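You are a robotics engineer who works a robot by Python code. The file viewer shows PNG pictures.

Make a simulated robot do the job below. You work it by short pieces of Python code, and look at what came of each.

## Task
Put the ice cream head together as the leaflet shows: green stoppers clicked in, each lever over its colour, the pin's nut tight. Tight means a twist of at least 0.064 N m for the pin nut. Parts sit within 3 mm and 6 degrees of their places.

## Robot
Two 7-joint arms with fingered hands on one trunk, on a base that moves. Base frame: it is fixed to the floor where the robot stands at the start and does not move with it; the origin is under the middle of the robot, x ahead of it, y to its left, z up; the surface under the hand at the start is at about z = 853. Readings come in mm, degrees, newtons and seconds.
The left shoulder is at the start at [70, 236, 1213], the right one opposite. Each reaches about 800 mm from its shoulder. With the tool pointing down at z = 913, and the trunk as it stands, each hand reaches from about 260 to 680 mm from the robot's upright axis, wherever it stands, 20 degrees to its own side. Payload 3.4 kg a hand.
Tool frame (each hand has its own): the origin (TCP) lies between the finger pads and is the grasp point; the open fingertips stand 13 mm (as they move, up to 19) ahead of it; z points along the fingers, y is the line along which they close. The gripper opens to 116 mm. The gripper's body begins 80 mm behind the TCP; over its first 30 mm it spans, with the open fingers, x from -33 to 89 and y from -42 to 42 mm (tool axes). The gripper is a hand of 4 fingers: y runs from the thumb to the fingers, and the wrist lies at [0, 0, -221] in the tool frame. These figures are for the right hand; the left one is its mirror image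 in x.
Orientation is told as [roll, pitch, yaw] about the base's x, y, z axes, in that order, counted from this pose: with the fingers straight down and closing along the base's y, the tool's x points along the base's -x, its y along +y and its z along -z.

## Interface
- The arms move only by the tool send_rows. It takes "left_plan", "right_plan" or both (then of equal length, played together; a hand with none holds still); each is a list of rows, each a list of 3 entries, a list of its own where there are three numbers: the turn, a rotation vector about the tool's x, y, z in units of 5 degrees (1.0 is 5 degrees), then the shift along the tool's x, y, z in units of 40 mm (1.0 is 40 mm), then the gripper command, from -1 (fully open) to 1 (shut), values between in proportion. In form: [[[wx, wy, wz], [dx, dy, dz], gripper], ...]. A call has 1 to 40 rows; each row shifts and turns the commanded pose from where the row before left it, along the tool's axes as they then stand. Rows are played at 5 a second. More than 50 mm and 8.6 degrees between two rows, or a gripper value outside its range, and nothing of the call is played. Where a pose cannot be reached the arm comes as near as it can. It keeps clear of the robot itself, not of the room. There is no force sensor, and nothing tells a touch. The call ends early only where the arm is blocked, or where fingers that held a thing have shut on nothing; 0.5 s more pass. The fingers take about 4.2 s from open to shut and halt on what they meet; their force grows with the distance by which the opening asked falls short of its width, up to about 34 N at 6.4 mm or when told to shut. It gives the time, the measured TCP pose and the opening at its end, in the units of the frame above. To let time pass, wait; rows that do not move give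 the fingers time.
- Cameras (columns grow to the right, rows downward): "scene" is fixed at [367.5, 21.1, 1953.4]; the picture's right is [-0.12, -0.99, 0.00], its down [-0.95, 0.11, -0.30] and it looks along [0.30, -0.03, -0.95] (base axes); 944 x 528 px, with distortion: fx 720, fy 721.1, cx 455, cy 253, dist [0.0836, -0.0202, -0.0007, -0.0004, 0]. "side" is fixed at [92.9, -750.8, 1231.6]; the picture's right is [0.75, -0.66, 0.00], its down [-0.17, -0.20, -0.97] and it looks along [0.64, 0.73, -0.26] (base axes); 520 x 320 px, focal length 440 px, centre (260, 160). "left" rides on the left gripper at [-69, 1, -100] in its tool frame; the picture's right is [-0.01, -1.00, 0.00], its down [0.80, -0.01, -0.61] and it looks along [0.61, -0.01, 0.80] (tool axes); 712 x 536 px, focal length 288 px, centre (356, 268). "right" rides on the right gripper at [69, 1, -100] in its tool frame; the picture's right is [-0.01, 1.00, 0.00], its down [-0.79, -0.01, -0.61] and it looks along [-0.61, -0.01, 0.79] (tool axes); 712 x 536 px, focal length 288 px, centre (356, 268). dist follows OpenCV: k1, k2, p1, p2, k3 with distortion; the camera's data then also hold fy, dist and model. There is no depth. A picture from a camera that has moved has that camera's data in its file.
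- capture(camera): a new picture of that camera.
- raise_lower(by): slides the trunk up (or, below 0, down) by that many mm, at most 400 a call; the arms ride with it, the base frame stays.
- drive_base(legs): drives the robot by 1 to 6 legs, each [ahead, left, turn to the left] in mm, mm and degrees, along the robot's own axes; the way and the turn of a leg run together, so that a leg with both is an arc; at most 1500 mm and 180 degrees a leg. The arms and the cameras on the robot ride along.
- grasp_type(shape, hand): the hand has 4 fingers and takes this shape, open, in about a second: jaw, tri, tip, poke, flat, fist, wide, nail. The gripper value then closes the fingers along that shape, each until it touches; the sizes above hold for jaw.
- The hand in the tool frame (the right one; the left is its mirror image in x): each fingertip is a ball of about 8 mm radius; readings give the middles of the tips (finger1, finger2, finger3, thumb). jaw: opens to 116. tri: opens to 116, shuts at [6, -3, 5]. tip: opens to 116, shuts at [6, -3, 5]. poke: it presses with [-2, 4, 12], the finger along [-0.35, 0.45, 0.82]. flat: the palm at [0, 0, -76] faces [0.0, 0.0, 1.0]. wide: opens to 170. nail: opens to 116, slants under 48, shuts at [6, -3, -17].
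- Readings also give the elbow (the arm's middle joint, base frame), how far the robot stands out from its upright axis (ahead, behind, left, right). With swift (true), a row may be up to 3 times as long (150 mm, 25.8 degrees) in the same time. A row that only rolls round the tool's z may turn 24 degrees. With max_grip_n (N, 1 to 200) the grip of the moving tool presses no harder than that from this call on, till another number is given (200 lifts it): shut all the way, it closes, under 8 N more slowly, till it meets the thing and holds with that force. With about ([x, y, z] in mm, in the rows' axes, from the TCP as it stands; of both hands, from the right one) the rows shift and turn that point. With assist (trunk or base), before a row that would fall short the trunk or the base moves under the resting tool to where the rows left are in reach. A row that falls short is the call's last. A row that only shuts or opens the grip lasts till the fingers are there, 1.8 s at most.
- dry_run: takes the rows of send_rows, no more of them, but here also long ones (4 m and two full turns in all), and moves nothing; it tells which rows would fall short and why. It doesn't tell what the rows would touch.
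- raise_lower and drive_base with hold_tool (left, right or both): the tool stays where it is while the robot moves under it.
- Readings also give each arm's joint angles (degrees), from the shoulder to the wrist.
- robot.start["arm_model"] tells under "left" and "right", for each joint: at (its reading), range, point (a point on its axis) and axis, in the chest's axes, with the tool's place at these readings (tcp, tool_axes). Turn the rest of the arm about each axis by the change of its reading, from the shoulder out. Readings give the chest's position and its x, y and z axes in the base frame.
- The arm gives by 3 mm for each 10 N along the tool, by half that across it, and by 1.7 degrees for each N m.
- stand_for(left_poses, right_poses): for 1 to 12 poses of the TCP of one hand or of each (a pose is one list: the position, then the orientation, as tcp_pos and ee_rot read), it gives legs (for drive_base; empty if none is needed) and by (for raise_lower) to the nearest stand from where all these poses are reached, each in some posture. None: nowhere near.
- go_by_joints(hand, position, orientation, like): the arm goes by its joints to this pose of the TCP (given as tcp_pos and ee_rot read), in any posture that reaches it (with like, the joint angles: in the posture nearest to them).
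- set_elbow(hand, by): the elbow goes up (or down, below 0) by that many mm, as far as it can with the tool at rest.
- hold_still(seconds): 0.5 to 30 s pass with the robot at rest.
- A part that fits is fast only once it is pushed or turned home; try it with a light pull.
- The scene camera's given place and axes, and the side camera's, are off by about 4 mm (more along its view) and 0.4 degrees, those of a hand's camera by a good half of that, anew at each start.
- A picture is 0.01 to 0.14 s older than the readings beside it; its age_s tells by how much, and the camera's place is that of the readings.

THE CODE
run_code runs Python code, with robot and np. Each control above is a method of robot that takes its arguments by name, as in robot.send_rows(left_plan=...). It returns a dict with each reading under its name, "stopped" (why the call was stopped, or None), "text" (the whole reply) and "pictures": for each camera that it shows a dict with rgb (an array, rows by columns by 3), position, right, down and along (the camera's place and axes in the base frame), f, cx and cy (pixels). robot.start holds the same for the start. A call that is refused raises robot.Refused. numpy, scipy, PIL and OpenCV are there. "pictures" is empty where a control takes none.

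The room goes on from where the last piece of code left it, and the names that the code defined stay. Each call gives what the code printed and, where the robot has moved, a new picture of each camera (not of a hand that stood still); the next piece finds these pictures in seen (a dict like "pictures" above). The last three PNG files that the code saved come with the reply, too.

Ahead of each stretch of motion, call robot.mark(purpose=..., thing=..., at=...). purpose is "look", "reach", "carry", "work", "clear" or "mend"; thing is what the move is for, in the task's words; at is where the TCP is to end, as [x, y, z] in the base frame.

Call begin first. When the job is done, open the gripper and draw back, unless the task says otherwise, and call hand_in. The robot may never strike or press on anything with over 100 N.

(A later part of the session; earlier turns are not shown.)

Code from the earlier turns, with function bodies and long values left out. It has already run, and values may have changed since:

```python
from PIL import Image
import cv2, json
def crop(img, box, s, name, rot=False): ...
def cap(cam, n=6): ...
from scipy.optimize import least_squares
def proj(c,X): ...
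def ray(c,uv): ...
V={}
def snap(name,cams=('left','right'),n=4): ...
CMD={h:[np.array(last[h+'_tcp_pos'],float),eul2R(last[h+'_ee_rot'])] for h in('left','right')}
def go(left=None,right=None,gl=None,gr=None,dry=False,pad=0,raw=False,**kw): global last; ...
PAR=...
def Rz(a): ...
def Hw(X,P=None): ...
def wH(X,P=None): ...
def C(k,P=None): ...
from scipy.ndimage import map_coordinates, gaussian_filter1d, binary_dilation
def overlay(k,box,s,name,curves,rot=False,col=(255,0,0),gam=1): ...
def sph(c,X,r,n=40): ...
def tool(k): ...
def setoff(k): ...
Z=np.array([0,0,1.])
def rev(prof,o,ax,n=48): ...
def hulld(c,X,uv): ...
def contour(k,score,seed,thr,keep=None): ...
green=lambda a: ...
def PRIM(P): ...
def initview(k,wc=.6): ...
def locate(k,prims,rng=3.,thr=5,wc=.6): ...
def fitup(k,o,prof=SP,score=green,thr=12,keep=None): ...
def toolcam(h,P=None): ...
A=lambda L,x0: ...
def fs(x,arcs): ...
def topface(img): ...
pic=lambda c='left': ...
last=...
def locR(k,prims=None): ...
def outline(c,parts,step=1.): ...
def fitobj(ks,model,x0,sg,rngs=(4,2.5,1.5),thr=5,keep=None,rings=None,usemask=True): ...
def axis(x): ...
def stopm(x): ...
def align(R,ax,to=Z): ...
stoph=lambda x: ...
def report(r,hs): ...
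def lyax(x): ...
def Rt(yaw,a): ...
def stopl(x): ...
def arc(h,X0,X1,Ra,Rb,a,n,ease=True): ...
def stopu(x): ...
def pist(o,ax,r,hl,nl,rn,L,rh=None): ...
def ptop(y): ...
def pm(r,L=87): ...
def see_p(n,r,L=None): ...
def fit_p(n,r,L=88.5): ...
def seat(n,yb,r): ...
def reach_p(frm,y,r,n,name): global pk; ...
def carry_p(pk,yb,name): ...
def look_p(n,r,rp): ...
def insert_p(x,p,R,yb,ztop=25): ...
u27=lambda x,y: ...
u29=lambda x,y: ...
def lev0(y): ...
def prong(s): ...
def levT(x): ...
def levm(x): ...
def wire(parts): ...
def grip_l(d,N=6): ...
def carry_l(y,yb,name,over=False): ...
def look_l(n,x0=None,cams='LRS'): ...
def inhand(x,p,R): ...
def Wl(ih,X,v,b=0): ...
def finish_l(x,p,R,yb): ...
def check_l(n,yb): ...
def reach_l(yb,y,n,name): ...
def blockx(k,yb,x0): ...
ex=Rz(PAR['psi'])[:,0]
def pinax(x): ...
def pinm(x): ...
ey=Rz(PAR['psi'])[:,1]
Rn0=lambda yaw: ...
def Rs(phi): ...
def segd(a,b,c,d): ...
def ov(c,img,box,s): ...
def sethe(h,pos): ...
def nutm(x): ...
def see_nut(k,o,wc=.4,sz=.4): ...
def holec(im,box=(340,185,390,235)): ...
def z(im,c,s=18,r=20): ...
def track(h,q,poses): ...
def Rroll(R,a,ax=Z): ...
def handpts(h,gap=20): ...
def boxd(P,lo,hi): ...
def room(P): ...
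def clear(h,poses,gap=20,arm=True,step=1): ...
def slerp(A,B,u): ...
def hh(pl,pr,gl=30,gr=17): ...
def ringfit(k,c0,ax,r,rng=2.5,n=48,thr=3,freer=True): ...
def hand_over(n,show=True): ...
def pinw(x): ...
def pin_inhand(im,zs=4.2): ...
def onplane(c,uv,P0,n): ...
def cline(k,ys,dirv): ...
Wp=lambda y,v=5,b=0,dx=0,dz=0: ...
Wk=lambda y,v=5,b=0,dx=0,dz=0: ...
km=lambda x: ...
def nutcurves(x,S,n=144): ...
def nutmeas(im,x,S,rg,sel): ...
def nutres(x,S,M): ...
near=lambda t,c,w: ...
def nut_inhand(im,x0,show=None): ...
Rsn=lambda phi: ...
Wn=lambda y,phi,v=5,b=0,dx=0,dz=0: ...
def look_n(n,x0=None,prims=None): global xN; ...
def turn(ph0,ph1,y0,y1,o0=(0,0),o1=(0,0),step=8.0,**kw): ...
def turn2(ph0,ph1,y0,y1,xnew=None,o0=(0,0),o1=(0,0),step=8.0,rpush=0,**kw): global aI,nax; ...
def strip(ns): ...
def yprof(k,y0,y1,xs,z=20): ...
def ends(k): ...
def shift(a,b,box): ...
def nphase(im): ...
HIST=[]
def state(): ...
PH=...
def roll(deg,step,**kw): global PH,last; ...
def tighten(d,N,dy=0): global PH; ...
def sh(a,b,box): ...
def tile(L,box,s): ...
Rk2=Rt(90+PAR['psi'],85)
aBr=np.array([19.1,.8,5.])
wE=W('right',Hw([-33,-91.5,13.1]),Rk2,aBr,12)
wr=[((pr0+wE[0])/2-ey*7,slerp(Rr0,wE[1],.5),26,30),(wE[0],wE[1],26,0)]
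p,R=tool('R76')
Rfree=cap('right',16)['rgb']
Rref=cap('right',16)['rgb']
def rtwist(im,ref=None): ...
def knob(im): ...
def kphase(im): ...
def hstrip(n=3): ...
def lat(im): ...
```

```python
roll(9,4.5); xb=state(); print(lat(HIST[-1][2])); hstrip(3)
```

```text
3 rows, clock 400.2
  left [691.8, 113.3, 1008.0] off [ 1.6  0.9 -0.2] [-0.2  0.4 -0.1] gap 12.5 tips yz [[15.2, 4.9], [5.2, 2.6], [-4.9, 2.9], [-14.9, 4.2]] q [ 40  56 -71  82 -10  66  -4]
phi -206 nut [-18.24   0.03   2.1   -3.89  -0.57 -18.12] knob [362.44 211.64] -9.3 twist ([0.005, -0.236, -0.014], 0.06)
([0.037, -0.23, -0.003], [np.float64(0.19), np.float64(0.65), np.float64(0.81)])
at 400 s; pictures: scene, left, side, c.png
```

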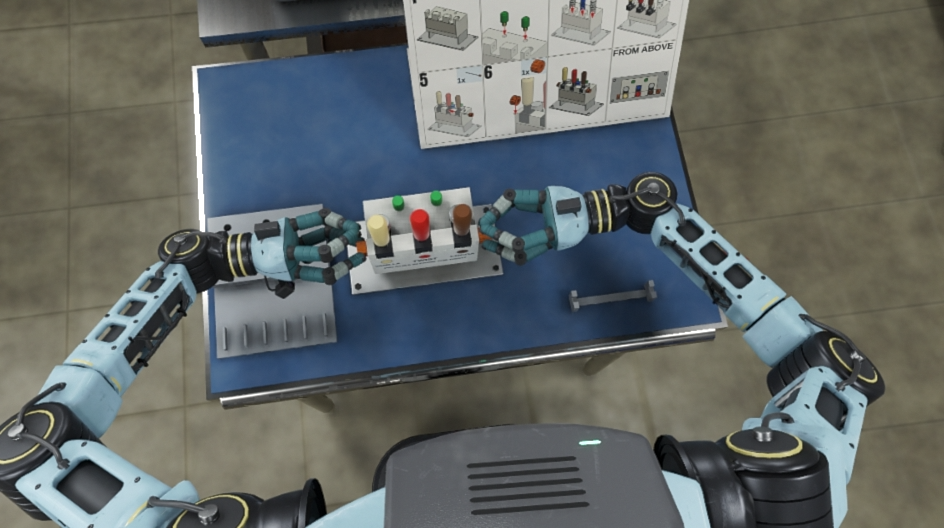

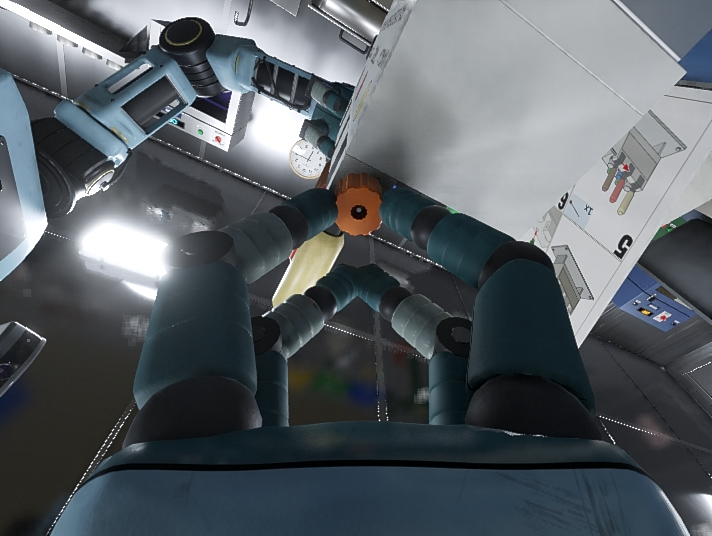

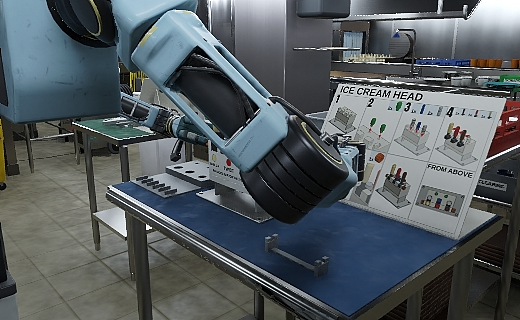

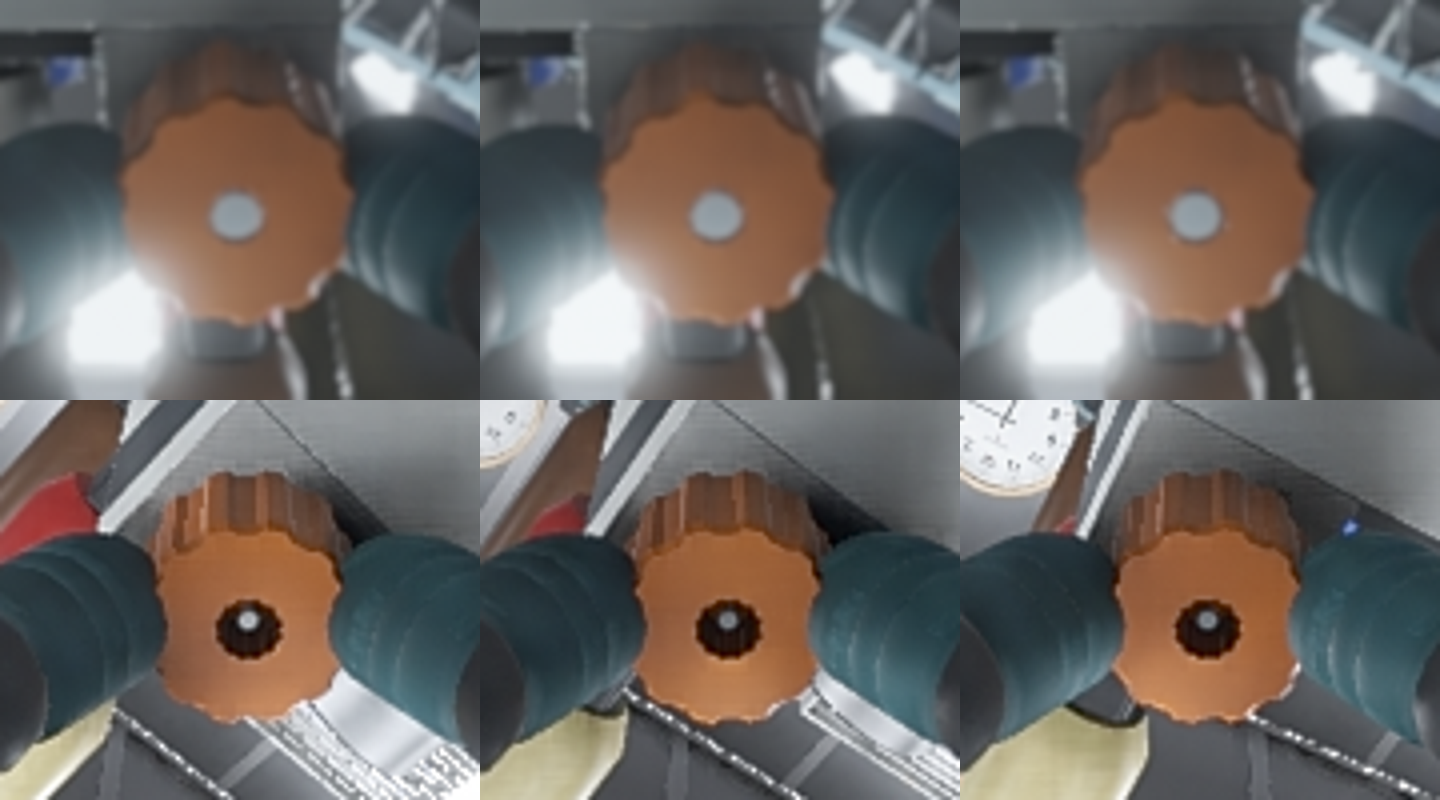

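```python
pl0,Rl0=CMD['left']; pr0,Rr0=CMD['right']
wl=[(pl0+ey*25,None,14,10),(pl0+ey*90+Z*70-ex*45,None,26)]; wr=[(pr0-ey*25,None,14,10),(pr0-ey*90+Z*70-ex*45,None,26)]
robot.mark(purpose='clear',thing="the pin's nut and knob",at=wl[-1][0].round().tolist())
go(gl=32,gr=32)
L=cap('left',3)['rgb']; R=cap('right',12)['rgb']; HIST.append((PH,L,R)); print(nphase(L),knob(R),kphase(R),rtwist(R,Rfree)); hstrip(2)
go(left=wl,right=wr,dry=True)
```

```text
1 rows, clock 401.7
  left [693.3, 114.4, 1007.5] off [ 3.1  2.  -0.7] [-0.1  0.3 -0. ] gap 31.5 tips yz [[25.2, 4.4], [24.6, 3.9], [-24.2, 4.9], [-24.7, 5.1]] q [ 40  57 -71  82 -11  66  -4]
  right [686.1, -72.5, 1009.8] off [-1.3 -1.3 -0.3] [ 0.  -0.1  0. ] gap 31.4 tips yz [[23.9, 3.6], [24.2, 4.8], [-23.1, 3.7], [-24.0, 4.5]] q [ 23  43 -44  90 -43  60  -7]
[-18.76  -0.08   3.65  -9.54   2.72   3.91] [361.01 210.54] 0.2 ([0.003, 0.017, -0.021], 0.04)
8 rows every row is in reach
left fingertips at the last pose, as now bent (base frame): [[615.0, 199.0, 1072.0], [632.0, 200.0, 1106.0], [676.0, 199.0, 1085.0], [659.0, 199.0, 1050.0]]
right fingertips at the last pose, as now bent (base frame): [[618.0, -162.0, 1061.0], [619.0, -157.0, 1099.0], [666.0, -158.0, 1099.0], [666.0, -160.0, 1061.0]]
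at 402 s; pictures: scene, right, left, side, c.png
```

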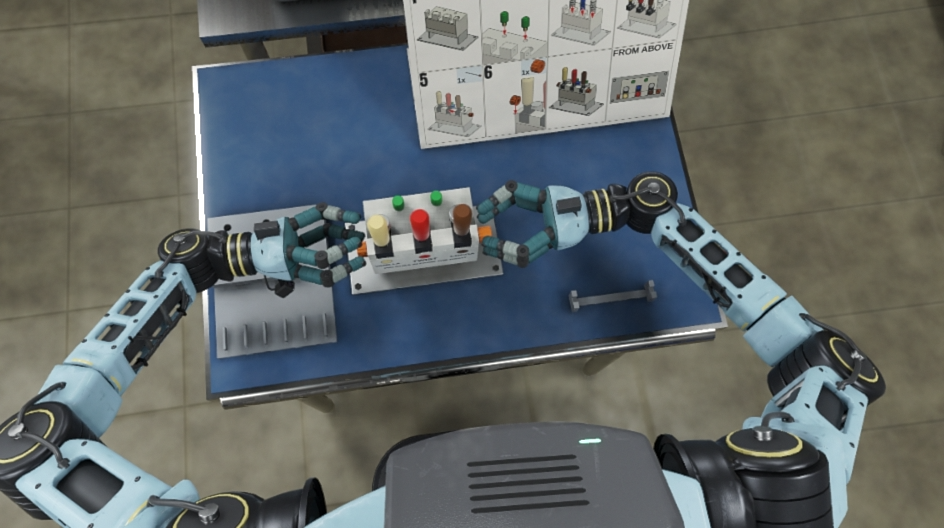

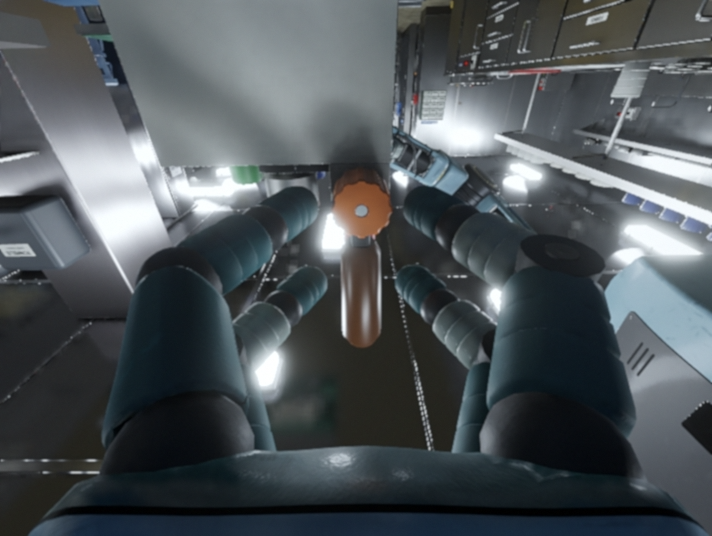

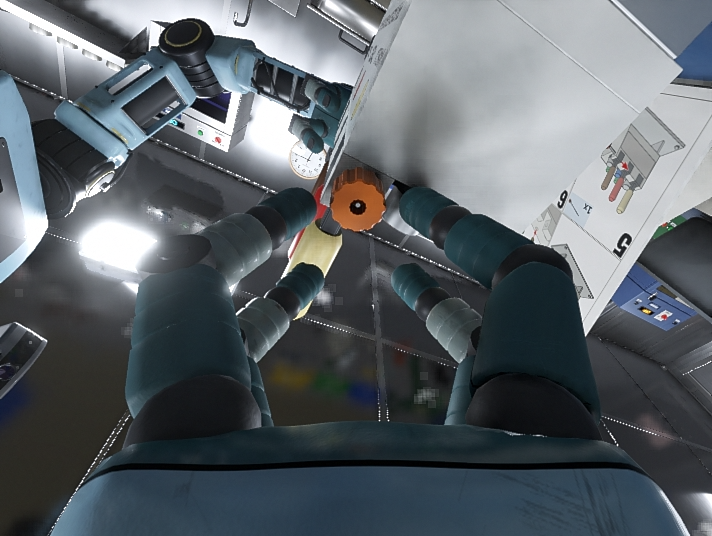

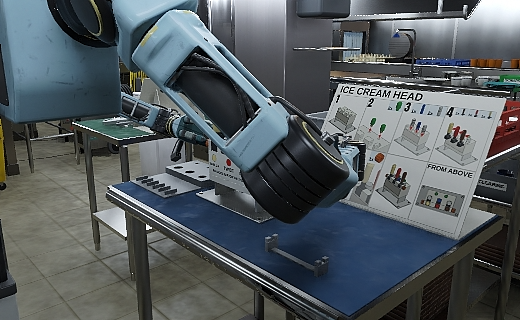

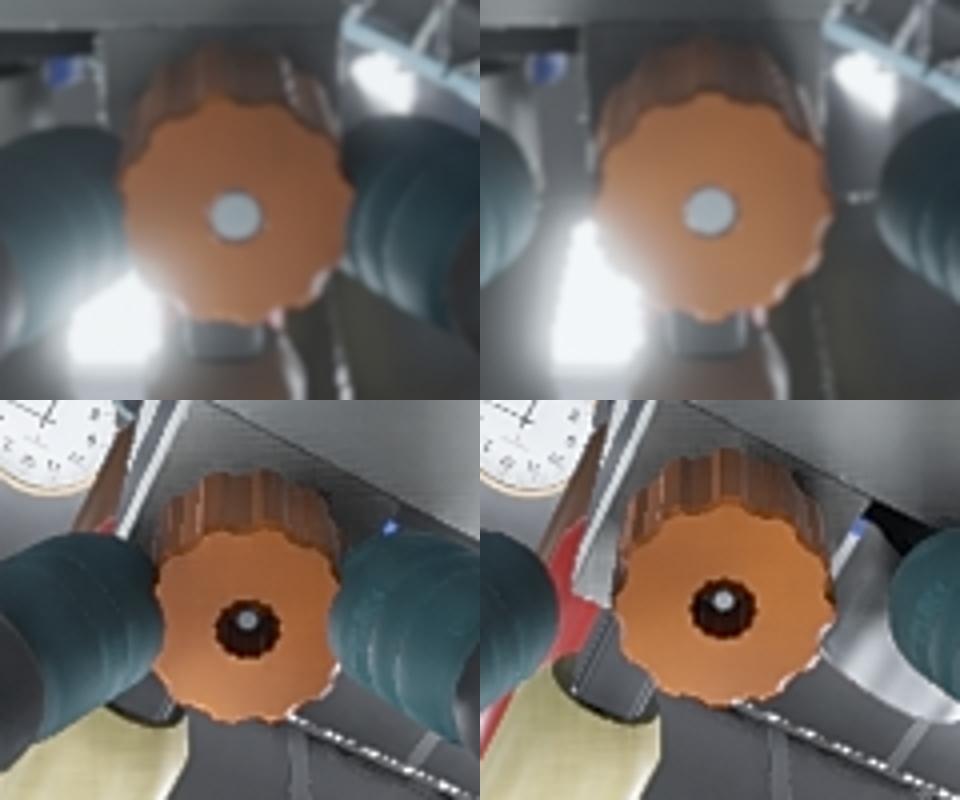

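```python
print(nut_inhand(L,[-19.5,0,3,-3.5,0,1]))
go(left=wl,right=wr,gl=[32,60],gr=[32,60])
snap('77',('left','right','scene','side'),6); print(ends('S77'))
crop(V['S77']['rgb'],(335,175,515,300),7.5,'a.png')
crop(255*(V['D77']['rgb']/255)**.8,(180,85,300,215),8,'b.png')
crop(V['S77']['rgb'],(540,50,680,125),10,'c.png')
```

```text
[-20.02   0.45   2.83  -3.1   -0.33   2.69]
8 rows, clock 403.7
  left [646.8, 202.2, 1079.7] off [3.1 0.6 1.5] [0.1 0.2 0.2] gap 59.1 tips yz [[37.8, 5.2], [38.9, 4.8], [-37.9, 4.8], [-37.6, 5.8]] q [ 39  78 -69  95  -4  73  -3]
  right [642.2, -163.6, 1079.4] off [-1.7 -1.7 -0.7] [ 0.  -0.1  0. ] gap 58.9 tips yz [[37.1, 3.6], [37.9, 5.1], [-37.7, 3.5], [-38.0, 4.8]] q [ 12  65 -31 106 -30  64  -8]
[ 78.9   91.6  -96.8  -79.   188.4  173.15]
at 404 s; pictures: scene, right, left, side, a.png, b.png, c.png
```

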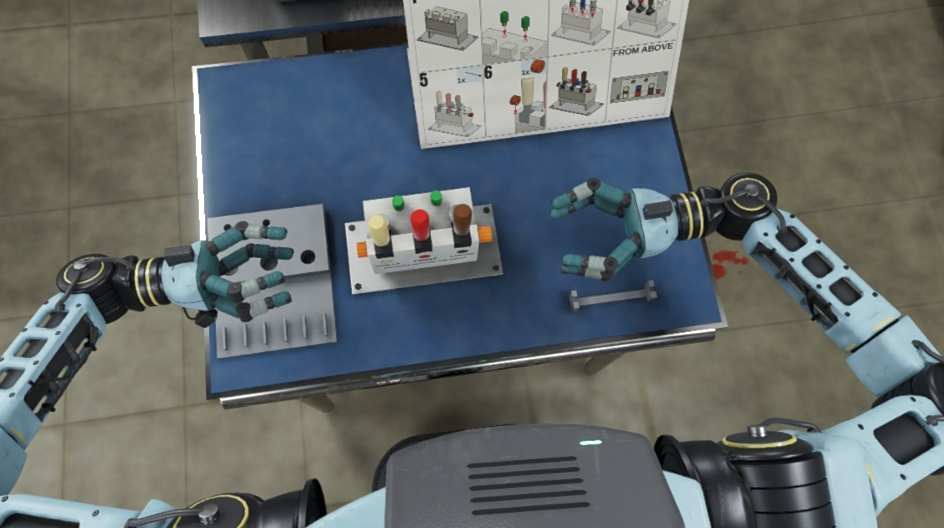

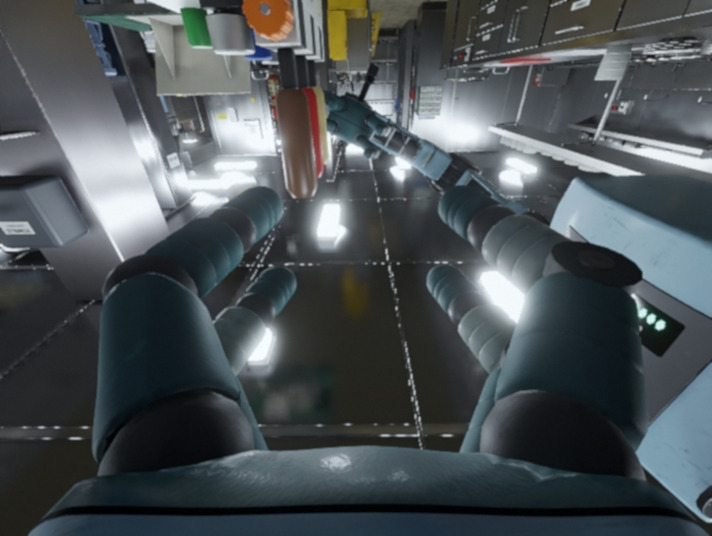

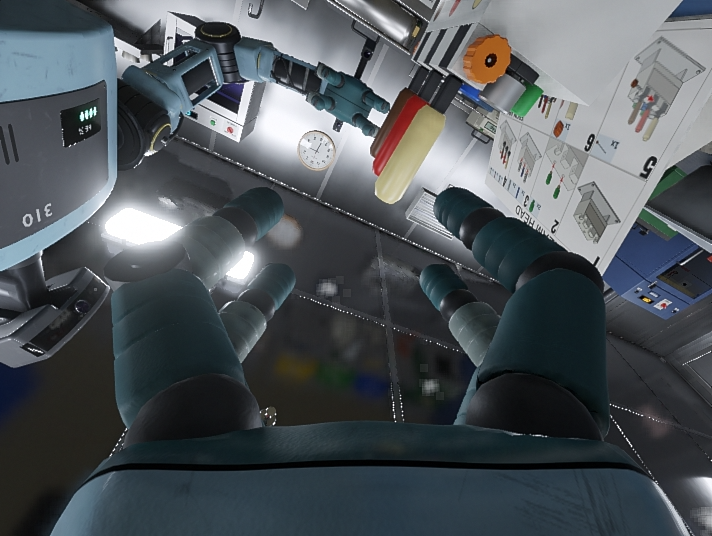

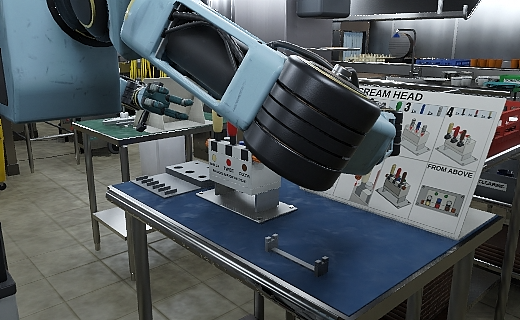

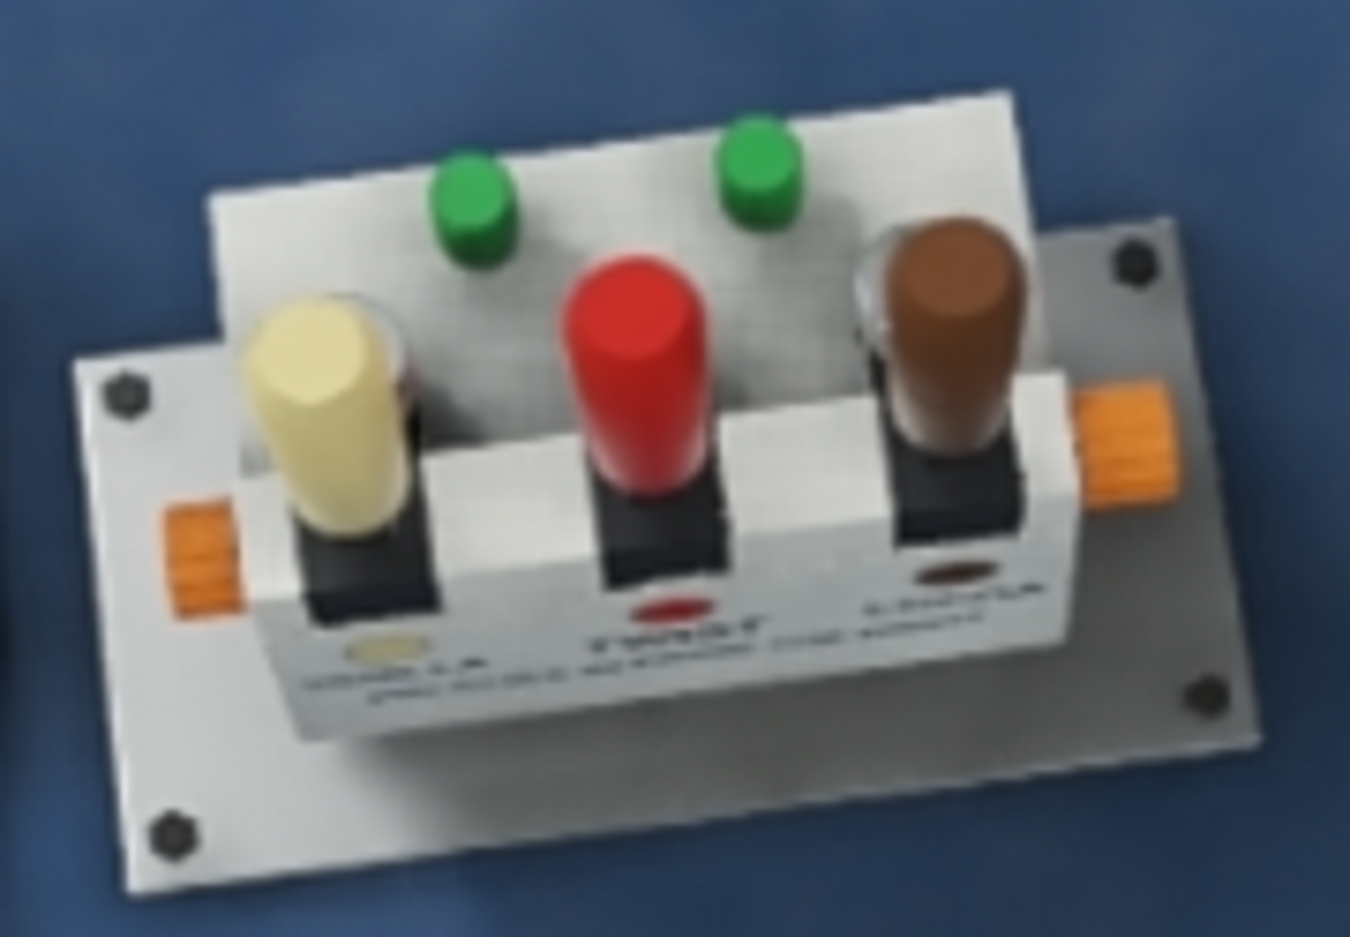

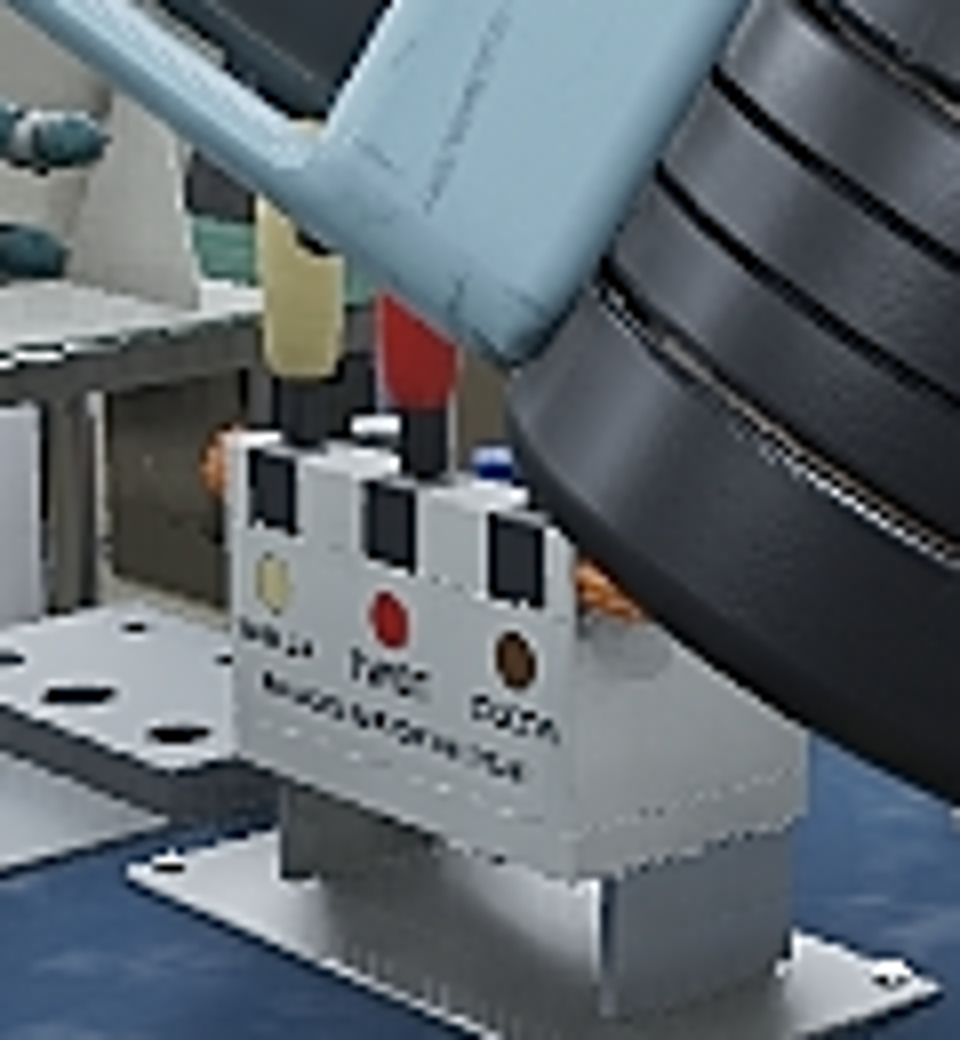

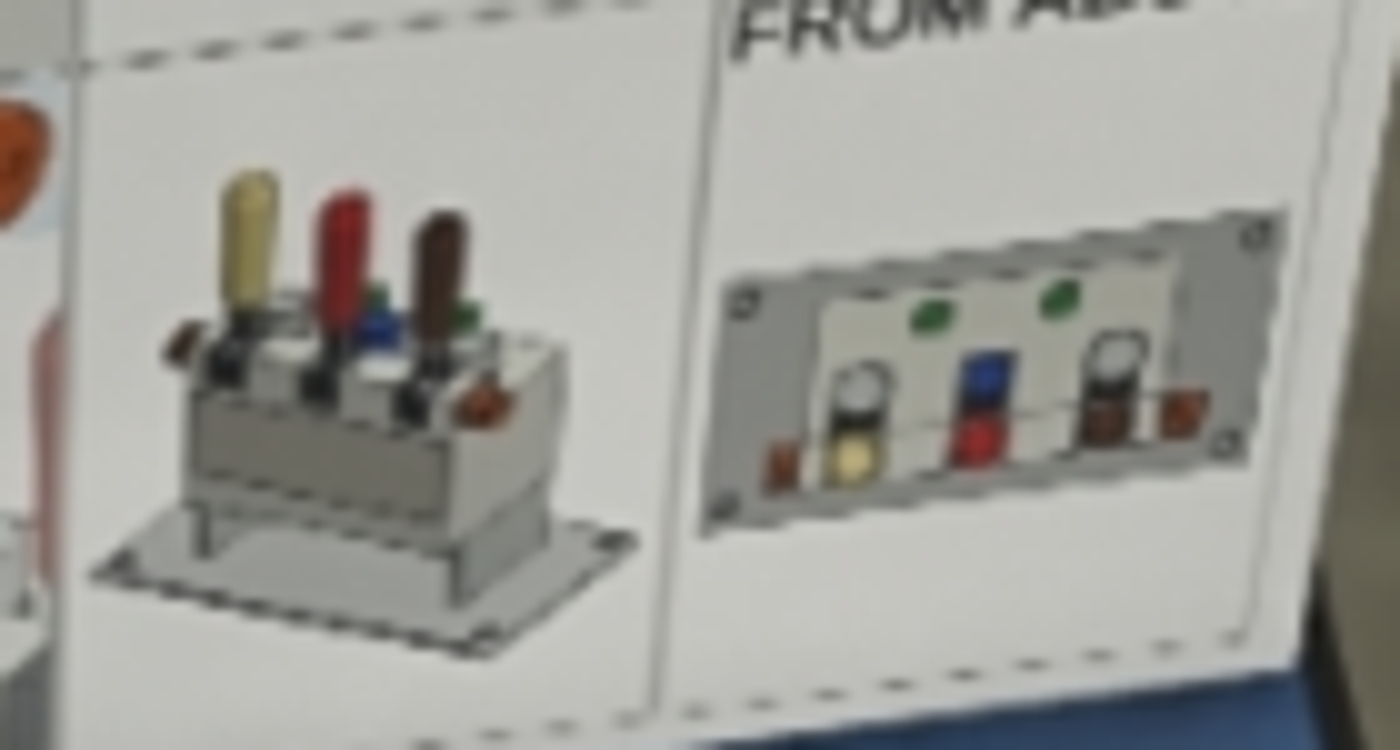

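```python
Image.fromarray(np.vstack([np.asarray(robot.start['pictures']['scene']['rgb'])[:430,150:800],V['S77']['rgb'][:430,150:800].astype(np.uint8)])).resize((975,1290)).save('a.png')
for nm,b in(('stopper 1',(389,192,408,213)),('stopper 2',(427,187,446,208)),('yellow',(364,211,392,240)),('red',(407,207,433,235)),('brown',(449,202,475,228)),('leaflet',(430,20,640,120))): print(nm,shift(V['S57']['rgb'],V['S77']['rgb'],b).round(2))
```

```text
stopper 1 [-0.05 -0.02]
stopper 2 [0.01 0.06]
yellow [ 0.09 -0.05]
red [0.05 0.16]
brown [0.03 0.09]
leaflet [-0.03 -0.05]
at 404 s; pictures: a.png
```

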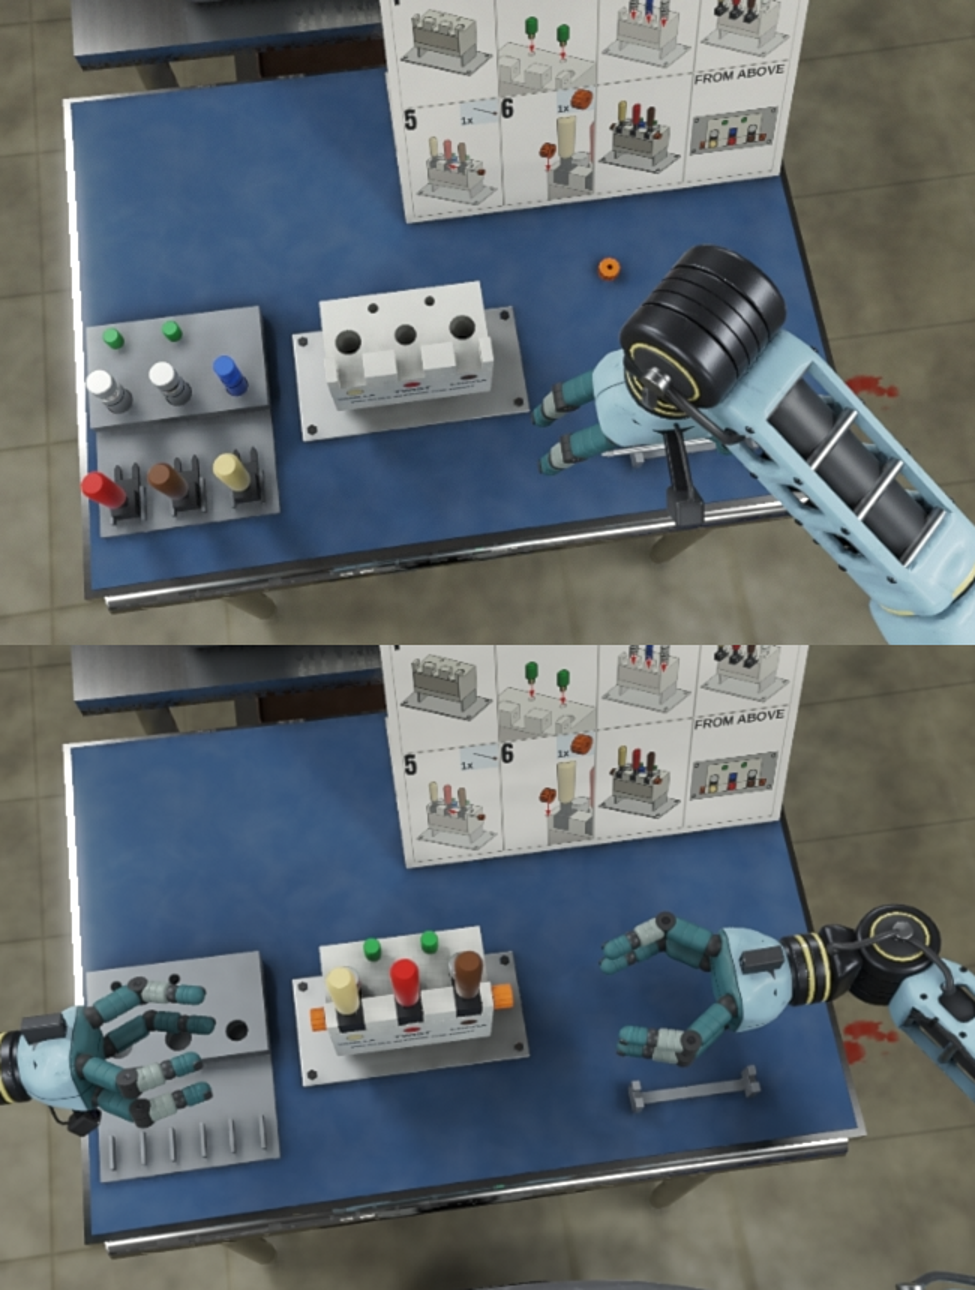

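Request:
hand_in()

```text
Handed in.
```

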